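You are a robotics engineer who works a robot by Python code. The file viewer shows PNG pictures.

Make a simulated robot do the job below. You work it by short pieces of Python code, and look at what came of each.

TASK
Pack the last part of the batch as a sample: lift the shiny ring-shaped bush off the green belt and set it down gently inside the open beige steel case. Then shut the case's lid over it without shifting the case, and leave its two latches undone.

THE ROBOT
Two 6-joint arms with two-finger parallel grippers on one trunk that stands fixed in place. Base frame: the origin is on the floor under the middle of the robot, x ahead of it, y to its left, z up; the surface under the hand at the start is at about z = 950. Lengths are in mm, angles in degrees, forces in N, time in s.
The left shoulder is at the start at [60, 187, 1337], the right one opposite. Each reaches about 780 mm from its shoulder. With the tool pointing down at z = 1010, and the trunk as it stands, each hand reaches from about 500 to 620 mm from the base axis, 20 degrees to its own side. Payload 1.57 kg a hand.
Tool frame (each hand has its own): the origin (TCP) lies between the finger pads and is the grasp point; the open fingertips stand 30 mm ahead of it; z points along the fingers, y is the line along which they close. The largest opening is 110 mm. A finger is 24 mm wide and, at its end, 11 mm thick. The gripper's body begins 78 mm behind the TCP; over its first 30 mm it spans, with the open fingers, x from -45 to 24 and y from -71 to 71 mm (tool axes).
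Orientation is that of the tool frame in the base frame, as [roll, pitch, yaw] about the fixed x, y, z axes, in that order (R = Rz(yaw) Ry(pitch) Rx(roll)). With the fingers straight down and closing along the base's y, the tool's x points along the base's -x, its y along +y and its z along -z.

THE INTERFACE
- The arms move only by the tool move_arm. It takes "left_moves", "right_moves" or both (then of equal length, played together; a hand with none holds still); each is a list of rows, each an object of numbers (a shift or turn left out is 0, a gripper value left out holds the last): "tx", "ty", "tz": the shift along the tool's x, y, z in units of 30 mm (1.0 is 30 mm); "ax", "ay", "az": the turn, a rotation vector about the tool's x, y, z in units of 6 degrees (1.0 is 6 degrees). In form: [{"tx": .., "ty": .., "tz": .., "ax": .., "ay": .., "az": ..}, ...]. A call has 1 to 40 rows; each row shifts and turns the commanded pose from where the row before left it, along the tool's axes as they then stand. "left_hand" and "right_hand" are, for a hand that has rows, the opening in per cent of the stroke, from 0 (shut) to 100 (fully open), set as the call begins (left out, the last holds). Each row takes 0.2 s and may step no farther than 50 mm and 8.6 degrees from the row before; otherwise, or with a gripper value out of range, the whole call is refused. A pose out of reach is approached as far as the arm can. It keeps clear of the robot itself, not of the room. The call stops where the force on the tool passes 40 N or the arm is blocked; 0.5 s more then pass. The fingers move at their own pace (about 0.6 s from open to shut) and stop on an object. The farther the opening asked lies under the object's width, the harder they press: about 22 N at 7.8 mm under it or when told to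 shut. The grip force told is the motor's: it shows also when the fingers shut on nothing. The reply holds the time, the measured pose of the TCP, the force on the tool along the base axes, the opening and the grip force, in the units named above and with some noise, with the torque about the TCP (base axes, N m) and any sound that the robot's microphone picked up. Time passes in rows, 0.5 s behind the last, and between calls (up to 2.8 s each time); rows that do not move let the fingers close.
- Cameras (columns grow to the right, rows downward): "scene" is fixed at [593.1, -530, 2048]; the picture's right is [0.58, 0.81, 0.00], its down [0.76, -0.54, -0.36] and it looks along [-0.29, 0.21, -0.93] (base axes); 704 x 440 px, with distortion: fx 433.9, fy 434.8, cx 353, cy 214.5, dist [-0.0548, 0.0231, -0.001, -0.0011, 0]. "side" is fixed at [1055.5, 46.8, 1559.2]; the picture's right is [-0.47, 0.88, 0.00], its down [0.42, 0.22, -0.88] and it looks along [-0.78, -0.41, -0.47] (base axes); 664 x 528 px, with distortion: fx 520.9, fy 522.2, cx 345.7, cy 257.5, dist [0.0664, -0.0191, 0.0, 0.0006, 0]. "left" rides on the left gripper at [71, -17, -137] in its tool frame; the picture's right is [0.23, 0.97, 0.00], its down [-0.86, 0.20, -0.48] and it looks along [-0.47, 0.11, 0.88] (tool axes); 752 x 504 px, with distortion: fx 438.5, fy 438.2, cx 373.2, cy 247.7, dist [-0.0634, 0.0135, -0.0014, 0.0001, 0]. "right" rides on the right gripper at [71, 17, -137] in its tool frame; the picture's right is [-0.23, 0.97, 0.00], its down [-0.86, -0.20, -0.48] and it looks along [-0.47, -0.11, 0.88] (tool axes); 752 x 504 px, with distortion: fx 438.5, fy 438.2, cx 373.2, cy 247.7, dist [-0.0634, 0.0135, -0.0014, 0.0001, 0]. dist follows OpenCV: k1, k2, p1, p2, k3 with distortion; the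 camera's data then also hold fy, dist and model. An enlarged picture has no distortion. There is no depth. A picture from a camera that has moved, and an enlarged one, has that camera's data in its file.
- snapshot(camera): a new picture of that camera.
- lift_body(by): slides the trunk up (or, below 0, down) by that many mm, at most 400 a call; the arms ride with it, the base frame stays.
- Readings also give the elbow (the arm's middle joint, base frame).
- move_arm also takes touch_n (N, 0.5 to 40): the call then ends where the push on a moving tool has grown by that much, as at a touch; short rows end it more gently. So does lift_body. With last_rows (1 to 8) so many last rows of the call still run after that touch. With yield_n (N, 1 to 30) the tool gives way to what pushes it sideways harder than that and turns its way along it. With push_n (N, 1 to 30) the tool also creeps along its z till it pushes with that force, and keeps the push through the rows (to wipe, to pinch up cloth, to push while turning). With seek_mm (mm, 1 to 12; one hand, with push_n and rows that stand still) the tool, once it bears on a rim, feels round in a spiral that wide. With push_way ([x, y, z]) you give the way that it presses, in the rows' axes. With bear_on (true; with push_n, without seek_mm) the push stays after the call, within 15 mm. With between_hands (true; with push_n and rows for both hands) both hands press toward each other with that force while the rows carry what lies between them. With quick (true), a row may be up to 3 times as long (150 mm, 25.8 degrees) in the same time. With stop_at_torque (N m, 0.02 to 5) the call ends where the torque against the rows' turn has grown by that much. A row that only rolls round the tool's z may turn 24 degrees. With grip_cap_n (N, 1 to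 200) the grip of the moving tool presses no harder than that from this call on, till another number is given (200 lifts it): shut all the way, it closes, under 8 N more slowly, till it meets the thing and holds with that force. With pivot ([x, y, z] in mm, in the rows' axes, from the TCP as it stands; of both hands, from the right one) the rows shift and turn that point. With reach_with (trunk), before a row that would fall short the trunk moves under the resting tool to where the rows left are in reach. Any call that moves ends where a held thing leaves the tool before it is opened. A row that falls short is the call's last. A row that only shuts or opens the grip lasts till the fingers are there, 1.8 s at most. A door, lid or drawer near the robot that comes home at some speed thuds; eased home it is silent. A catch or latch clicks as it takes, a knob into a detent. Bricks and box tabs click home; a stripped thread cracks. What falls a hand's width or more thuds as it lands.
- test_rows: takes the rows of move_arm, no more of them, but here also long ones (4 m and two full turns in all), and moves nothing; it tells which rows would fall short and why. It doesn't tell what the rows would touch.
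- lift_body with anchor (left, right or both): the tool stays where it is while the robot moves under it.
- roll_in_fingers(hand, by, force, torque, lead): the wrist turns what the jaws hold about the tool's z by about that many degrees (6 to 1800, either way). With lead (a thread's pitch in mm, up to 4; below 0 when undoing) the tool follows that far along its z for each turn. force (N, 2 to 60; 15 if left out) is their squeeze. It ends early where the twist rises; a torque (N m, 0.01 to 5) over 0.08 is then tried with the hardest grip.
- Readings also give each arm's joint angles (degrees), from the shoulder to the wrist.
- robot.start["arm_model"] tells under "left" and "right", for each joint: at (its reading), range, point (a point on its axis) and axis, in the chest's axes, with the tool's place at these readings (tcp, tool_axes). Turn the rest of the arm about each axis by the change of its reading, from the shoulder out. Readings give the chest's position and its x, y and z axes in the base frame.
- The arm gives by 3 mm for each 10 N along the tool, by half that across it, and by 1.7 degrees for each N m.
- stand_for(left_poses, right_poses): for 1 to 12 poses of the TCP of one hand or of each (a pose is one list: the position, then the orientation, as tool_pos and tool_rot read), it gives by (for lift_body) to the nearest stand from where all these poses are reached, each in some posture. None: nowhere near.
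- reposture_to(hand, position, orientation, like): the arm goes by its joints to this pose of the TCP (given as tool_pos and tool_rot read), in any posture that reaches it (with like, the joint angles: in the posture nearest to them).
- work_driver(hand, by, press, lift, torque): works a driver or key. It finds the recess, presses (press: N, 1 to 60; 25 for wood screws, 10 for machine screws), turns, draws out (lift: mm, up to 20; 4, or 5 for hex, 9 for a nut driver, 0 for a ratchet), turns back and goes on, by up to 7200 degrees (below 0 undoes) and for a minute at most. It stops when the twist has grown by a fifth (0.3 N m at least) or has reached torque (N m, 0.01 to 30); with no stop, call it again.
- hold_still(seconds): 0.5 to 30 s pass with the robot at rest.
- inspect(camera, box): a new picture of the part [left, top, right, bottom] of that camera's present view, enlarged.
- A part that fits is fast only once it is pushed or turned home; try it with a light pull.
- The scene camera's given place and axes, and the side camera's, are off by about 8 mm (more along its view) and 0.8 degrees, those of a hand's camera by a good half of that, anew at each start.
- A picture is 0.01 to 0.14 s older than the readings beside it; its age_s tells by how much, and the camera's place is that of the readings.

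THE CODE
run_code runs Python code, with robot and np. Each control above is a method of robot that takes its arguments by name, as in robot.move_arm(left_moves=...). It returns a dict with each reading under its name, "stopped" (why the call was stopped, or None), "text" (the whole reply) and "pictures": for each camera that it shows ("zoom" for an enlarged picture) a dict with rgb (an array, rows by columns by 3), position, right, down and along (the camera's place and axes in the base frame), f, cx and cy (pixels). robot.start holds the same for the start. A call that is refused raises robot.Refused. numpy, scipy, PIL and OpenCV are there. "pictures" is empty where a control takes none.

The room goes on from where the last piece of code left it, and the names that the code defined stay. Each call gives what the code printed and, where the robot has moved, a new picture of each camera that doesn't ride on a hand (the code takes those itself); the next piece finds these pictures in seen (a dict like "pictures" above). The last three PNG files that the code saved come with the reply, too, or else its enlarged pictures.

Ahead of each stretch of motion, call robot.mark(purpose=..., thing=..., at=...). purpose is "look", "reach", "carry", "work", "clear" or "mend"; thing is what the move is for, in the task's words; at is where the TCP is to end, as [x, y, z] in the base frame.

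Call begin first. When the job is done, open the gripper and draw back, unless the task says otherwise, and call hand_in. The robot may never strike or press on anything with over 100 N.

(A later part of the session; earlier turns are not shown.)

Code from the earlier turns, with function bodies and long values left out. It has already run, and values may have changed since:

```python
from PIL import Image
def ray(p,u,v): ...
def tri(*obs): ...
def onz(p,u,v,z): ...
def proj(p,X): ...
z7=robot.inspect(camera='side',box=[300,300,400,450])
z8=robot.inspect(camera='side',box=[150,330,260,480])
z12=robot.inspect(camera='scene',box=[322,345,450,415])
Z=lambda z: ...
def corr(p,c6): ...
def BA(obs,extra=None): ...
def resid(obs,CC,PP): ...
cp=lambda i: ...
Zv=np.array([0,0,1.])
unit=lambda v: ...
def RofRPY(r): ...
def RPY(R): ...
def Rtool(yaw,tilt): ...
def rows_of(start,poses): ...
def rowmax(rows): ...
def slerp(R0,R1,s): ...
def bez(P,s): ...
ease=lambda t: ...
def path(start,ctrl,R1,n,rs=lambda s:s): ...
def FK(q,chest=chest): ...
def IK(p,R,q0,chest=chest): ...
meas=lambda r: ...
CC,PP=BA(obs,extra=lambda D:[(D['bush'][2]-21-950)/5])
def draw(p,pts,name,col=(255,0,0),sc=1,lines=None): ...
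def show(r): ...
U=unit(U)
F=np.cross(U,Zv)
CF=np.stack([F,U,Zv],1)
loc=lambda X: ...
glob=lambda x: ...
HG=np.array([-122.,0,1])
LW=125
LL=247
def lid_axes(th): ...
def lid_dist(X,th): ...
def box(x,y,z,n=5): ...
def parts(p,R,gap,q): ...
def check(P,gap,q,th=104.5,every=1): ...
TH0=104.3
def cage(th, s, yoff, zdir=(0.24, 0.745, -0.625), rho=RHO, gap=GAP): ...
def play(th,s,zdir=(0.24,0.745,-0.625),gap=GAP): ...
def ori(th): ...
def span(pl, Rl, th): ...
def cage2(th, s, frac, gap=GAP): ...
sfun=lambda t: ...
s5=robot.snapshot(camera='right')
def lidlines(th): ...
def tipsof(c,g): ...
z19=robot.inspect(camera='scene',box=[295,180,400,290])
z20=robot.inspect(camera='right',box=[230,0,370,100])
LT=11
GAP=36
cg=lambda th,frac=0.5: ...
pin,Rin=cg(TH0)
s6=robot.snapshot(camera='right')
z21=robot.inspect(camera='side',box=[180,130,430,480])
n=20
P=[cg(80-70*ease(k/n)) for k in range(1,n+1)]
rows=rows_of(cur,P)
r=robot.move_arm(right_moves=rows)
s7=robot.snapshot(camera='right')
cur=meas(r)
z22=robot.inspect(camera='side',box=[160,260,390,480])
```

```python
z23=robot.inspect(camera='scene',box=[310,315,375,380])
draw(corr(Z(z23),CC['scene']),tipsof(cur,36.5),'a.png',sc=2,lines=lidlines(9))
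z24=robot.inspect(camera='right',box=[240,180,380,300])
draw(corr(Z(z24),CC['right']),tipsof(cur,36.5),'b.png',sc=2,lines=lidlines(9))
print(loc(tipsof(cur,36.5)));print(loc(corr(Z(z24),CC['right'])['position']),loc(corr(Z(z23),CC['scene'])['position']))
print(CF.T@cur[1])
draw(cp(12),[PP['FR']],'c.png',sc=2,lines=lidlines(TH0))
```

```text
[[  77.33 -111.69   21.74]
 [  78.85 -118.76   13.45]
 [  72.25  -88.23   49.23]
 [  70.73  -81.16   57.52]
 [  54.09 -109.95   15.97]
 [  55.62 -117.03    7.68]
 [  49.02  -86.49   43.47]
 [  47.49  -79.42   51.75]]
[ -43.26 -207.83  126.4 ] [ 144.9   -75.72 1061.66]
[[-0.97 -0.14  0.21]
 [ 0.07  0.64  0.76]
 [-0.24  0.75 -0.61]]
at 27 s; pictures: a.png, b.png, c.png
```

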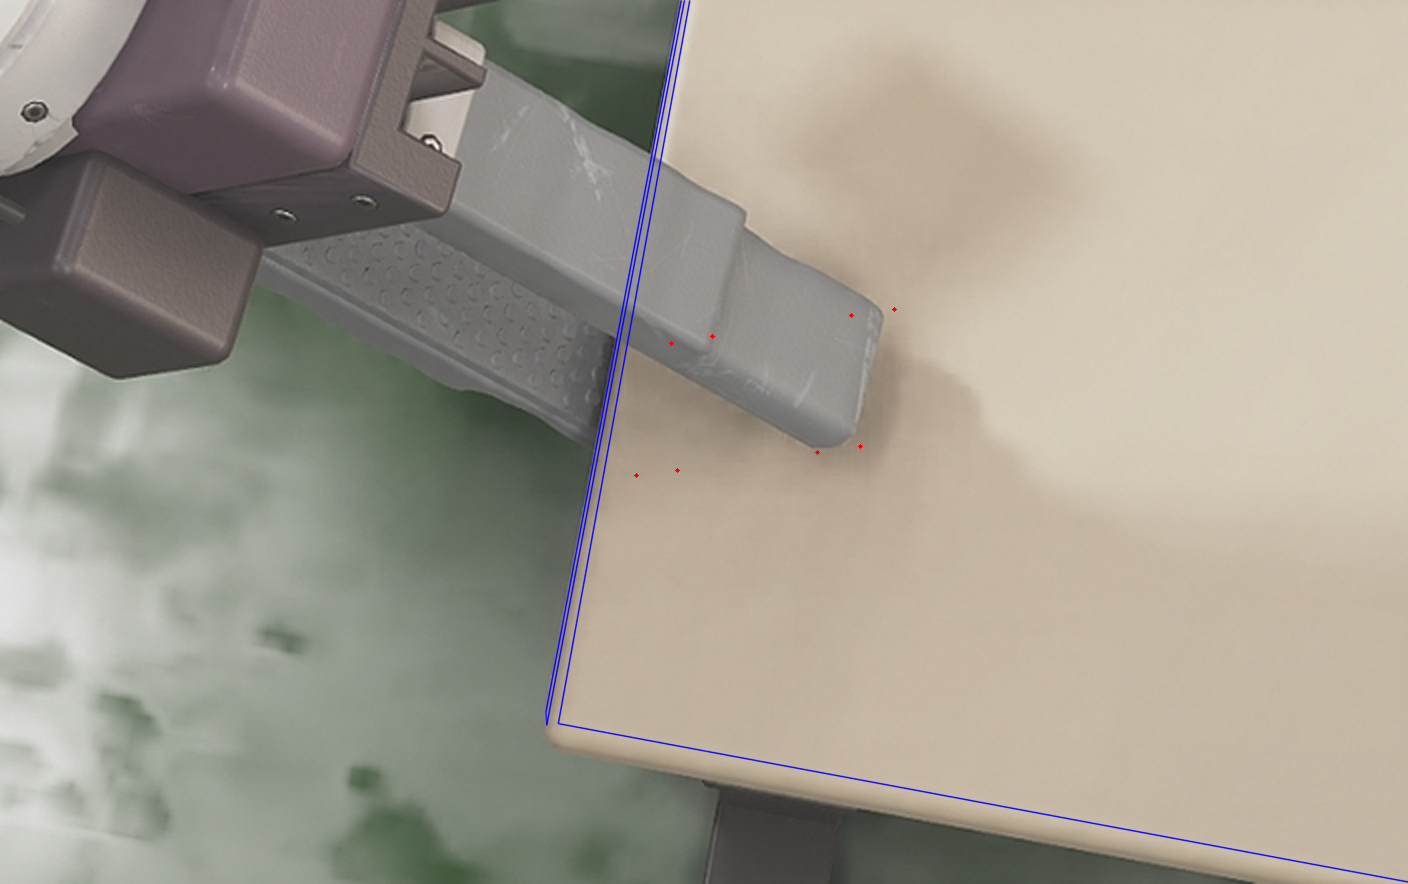

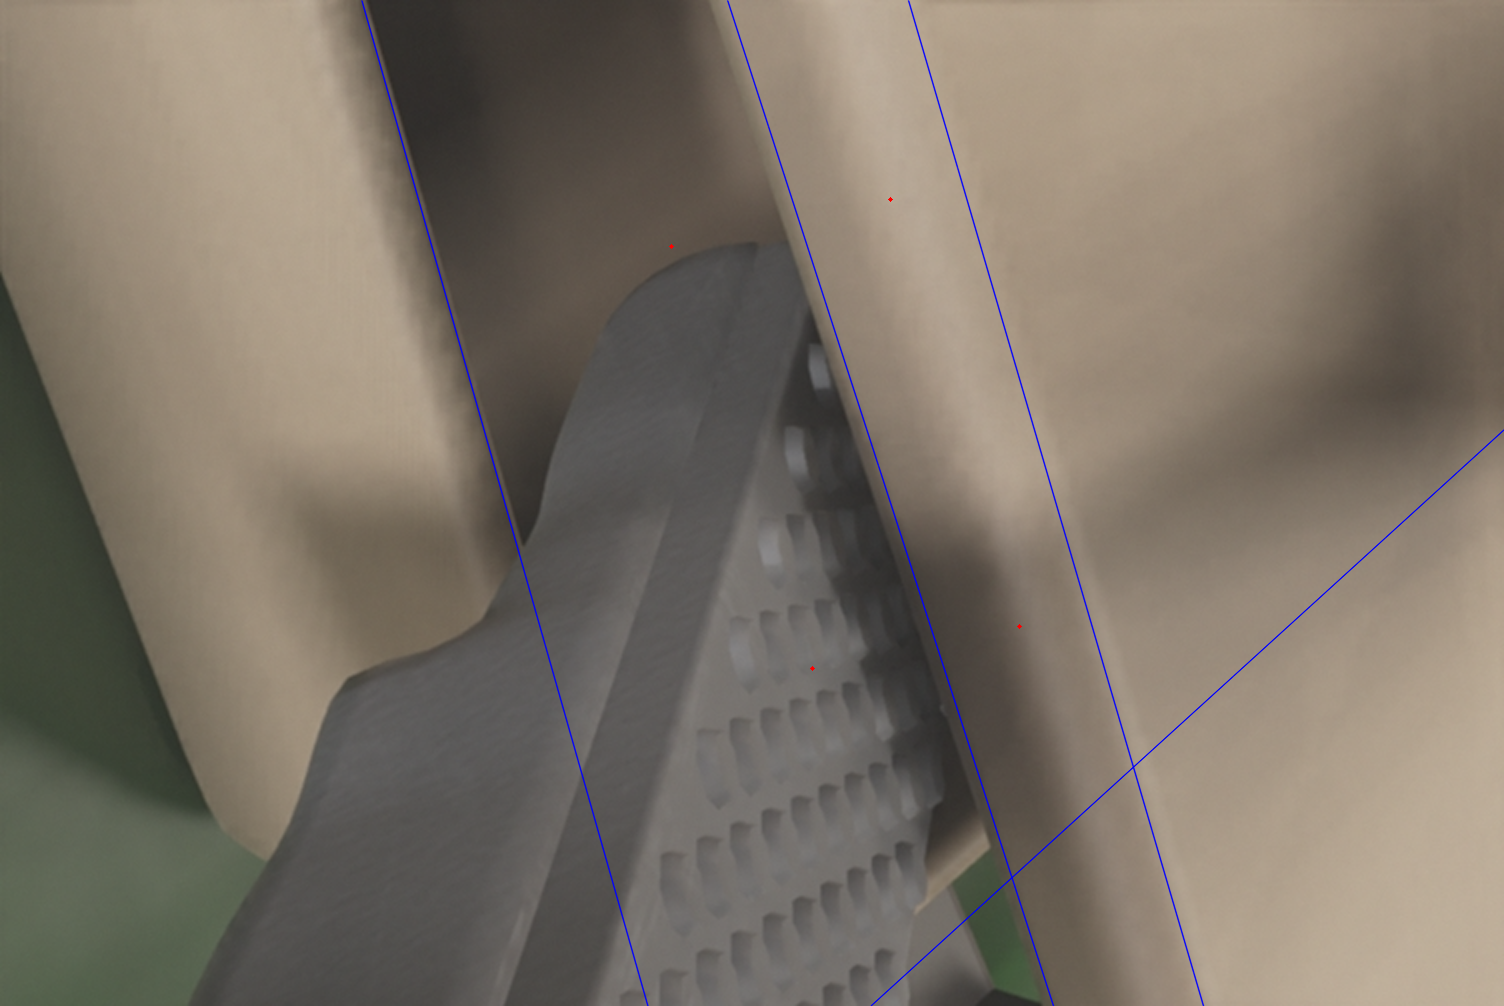

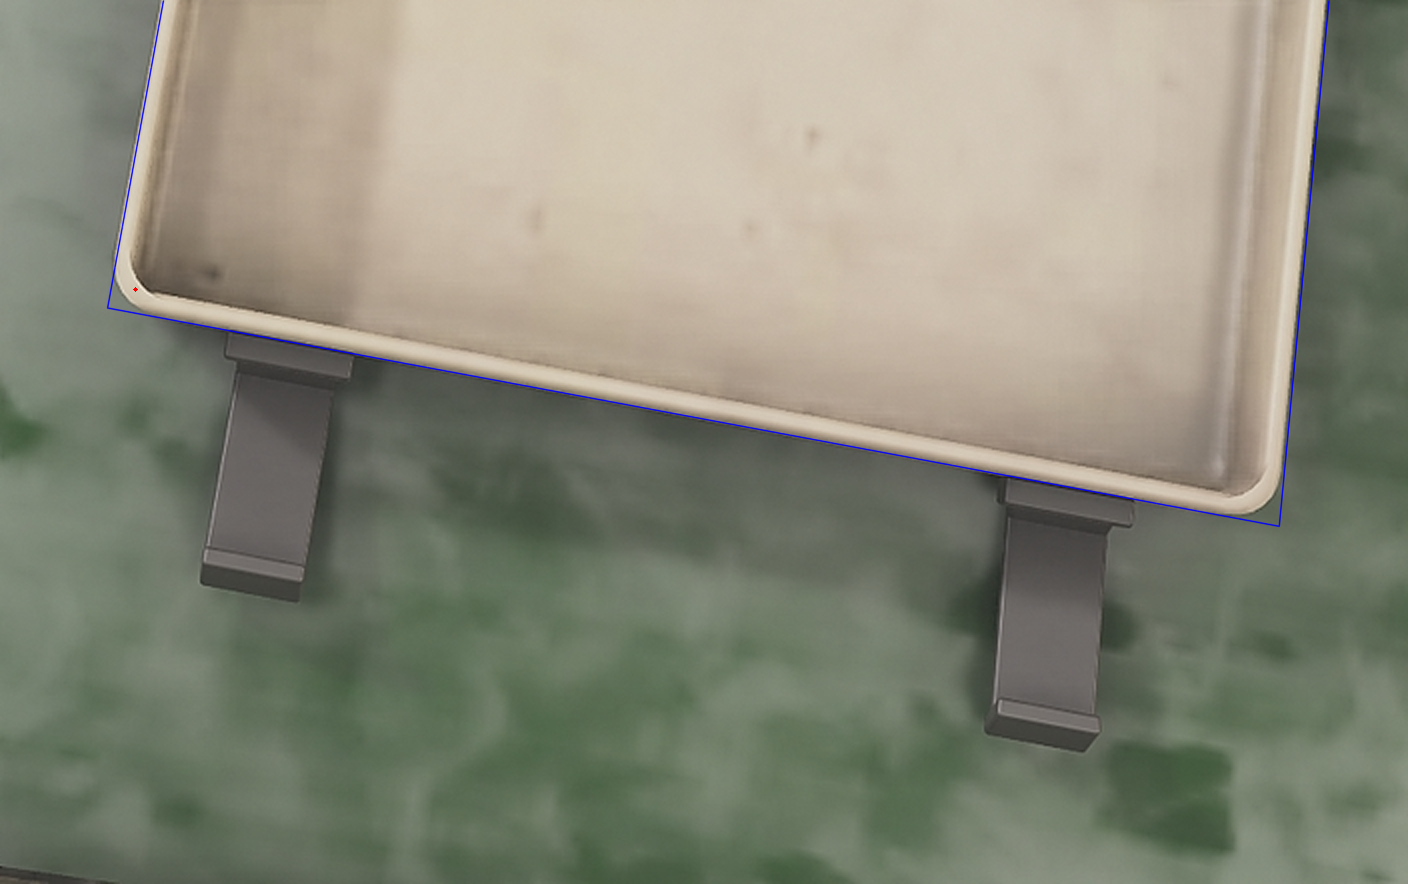

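```python
TL=np.array([12,-18.2,30.]);T0=loc(cur[0]+cur[1]@TL);RC=np.array([T0[0],-124,-1.5])
way=[(12.3,16),(9.7,13.8),(7,11.4),(5,9),(3.2,6.8),(1.7,4.9),(0.4,3.3),(-1,1.7),(-2.5,0.2),(-4.5,-1),(-7,-1)]
Rend=CF@ori(1.)
P=[]
for k,(a,b_) in enumerate(way):
    Rk=slerp(cur[1],Rend,min(1,(k+1)/6));P.append((glob(RC+[0,a,b_])-Rk@TL,Rk))
rows=rows_of(cur,P);print(rowmax(rows),robot.test_rows(right_moves=rows)['text'])
r=robot.move_arm(right_moves=rows,touch_n=7);show(r);cur=meas(r);print(loc(cur[0]+cur[1]@TL)-RC)
s8=robot.snapshot(camera='right');Image.fromarray(s8['pictures']['right']['rgb']).save('a.png')
z25=robot.inspect(camera='side',box=[160,260,390,480])
draw(corr(Z(z25),CC['side']),tipsof(cur,GAP),'b.png',sc=2)
```

```text
(np.float64(3.8635877272043775), np.float64(1.2333944685469775)) every row is in reach
{'time': 29.7, 'stopped': None, 'right_tool_pos': [483.8, -518.7, 1025.0], 'right_tool_rot': [128.0, 8.4, 125.5], 'right_wrist_force': [0.7, 0.2, 0.0], 'right_moment': [-0.02, 0.01, 0.0], 'right_finger_gap': 36.0, 'right_grip_force': 0.1, 'right_joint angles': [59.0, 86.0, 0.0, 47.3, 61.9, 64.0, -46.8]}
  > heard: thud
[ 0.11 -7.66 -0.15]
at 30 s; pictures: scene, side, a.png, b.png
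```

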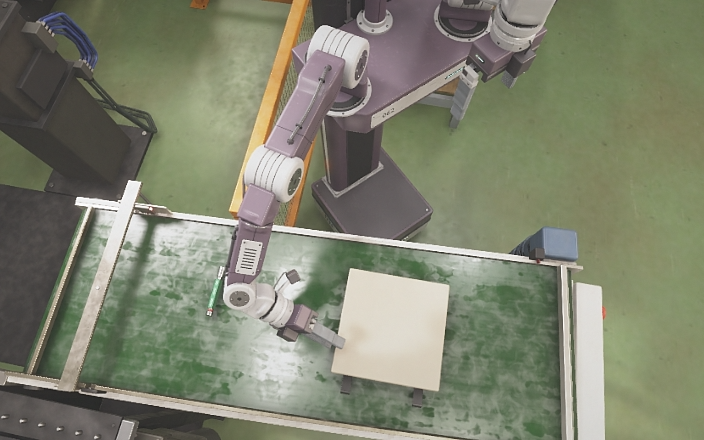

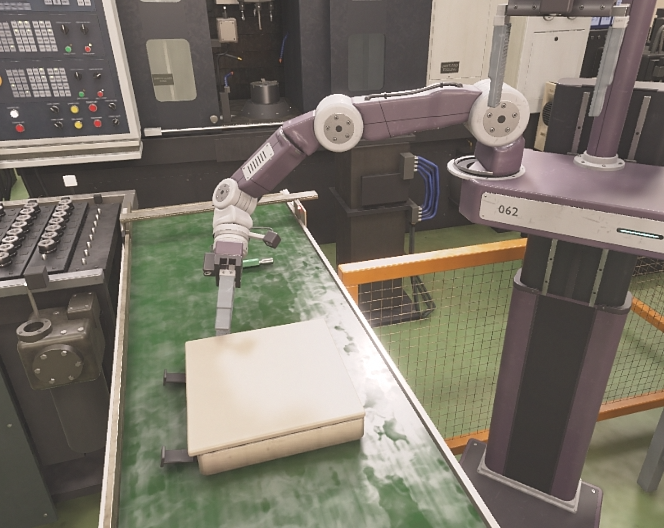

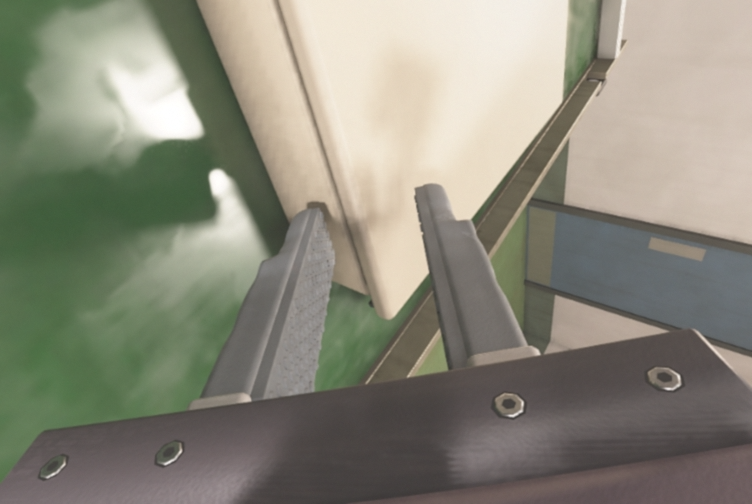

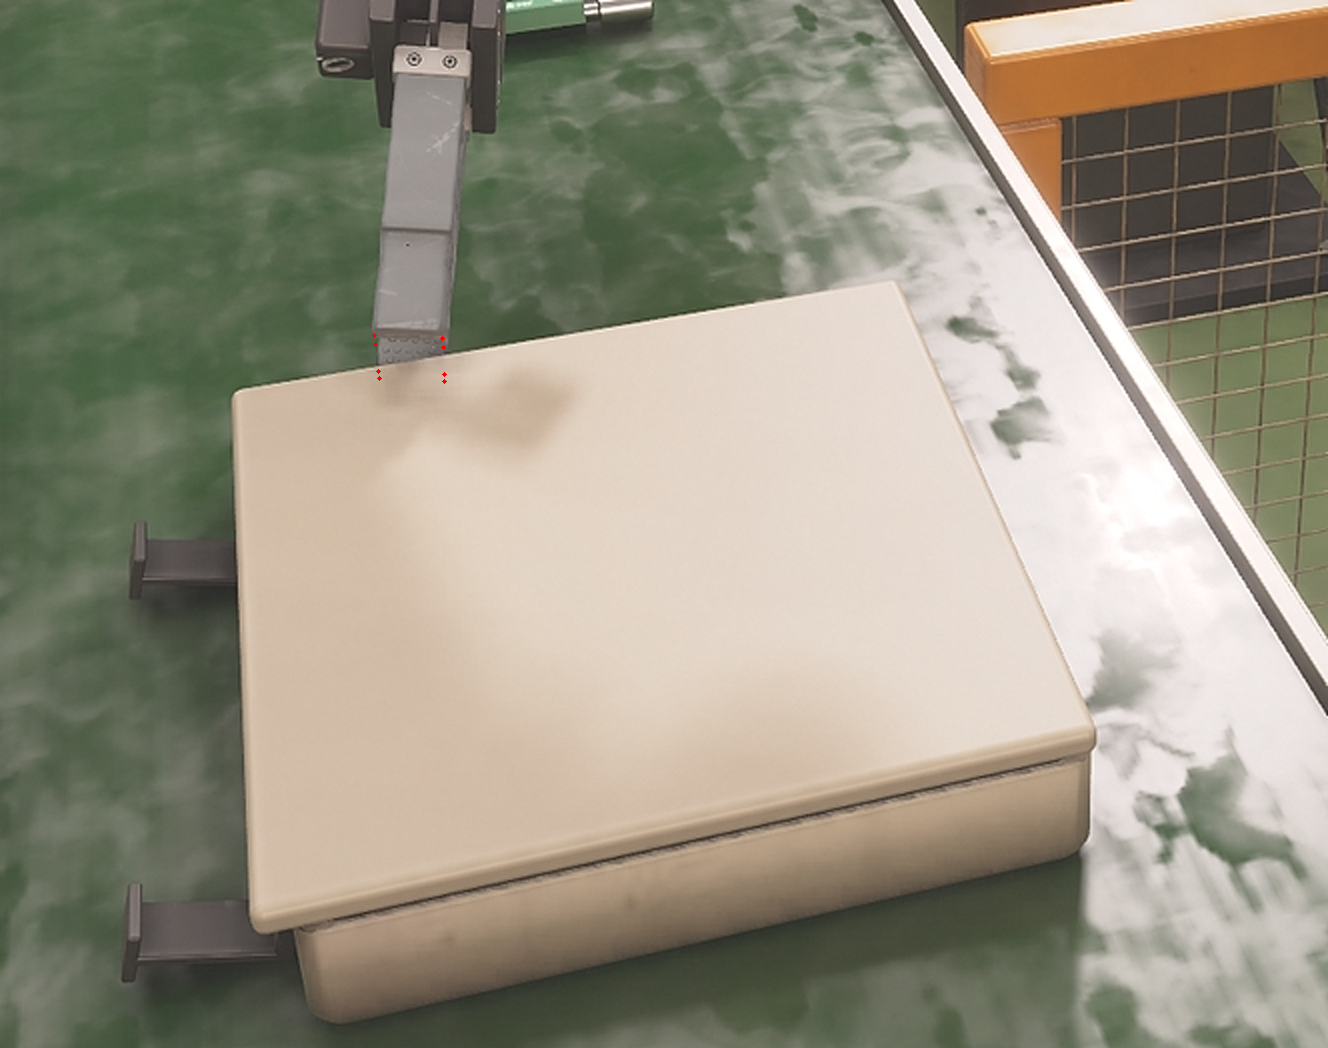

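```python
za=robot.inspect(camera='side',box=[150,330,260,480]);zb=robot.inspect(camera='side',box=[300,300,400,450]);zc=robot.inspect(camera='scene',box=[322,345,450,415])
for n_,a,b_ in (('a',za,z8),('b',zb,z7),('c',zc,z12)):
    Image.fromarray(np.hstack([Z(b_)['rgb'],Z(a)['rgb']])).save(n_+'.png')
q_=corr(Z(z25),CC['side'])
for u_,v_ in ((345,914),(700,841),(1060,760)):
    o,d=ray(q_,u_/2,v_/2);o=loc(o);d=d@CF;print(o+d*(123.5-o[1])/d[1])
```

```text
[104.33 123.5    3.82]
[  2.87 123.5    1.83]
[-107.82  123.5     2.55]
at 30 s; pictures: a.png, b.png, c.png
```

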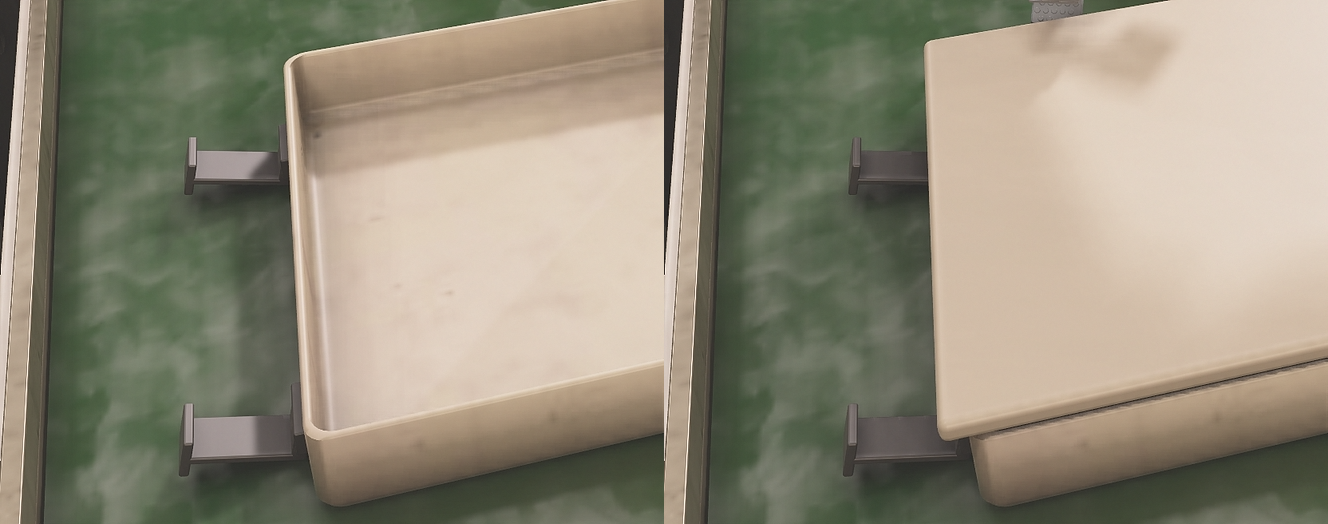

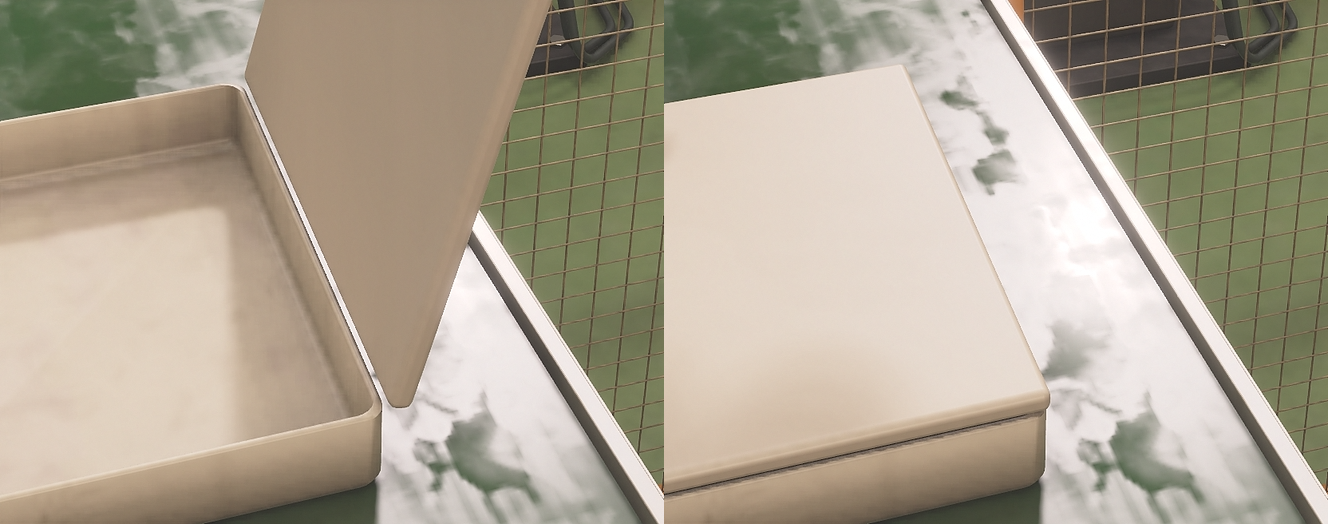

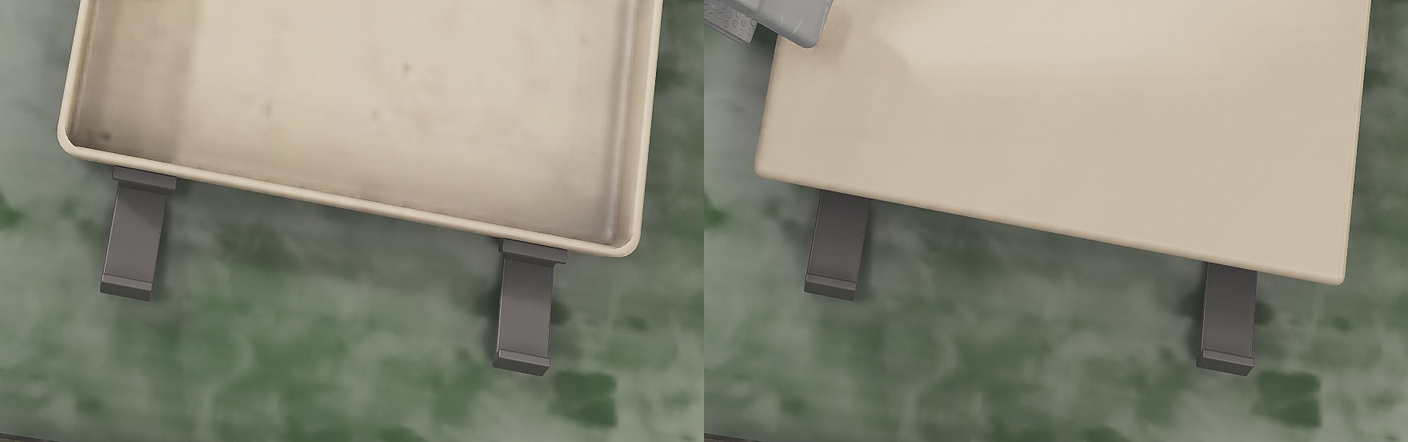

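```python
pe=cur[0]-U*75-F*70+Zv*150
P=path(cur,[cur[0]-U*45-F*20+Zv*70,pe],cur[1],8);rows=rows_of(cur,P)
t=robot.test_rows(right_moves=rows)['text'];print(t,rowmax(rows))
if t.startswith('every'):
    robot.mark(purpose='clear',thing="case's lid",at=[float(x) for x in pe])
    r=robot.move_arm(right_moves=rows,right_hand=90);show(r)
```

```text
every row is in reach (np.float64(33.840606259924755), np.float64(0.0))
{'time': 31.9, 'stopped': None, 'right_tool_pos': [380.7, -520.9, 1173.8], 'right_tool_rot': [128.0, 8.4, 125.4], 'right_wrist_force': [1.2, -0.2, -0.8], 'right_moment': [-0.01, 0.0, -0.02], 'right_finger_gap': 98.5, 'right_grip_force': 0.0, 'right_joint angles': [70.5, 53.5, 0.0, 81.7, 56.4, 70.0, -53.0]}
at 32 s; pictures: scene, side
```

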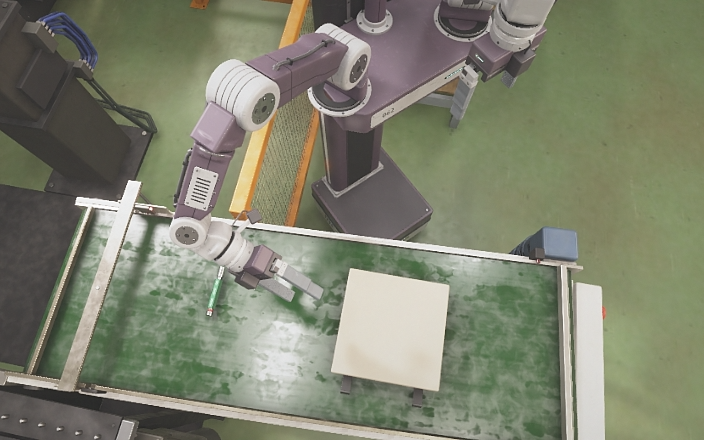

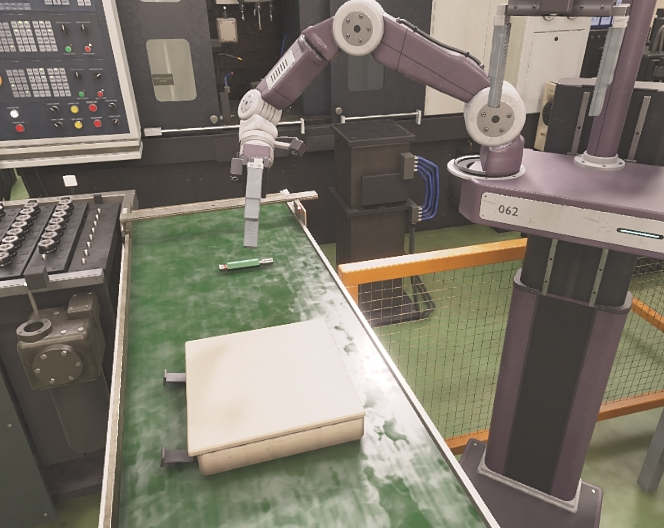

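Request:
hand_in()

```text
Handed in.
```

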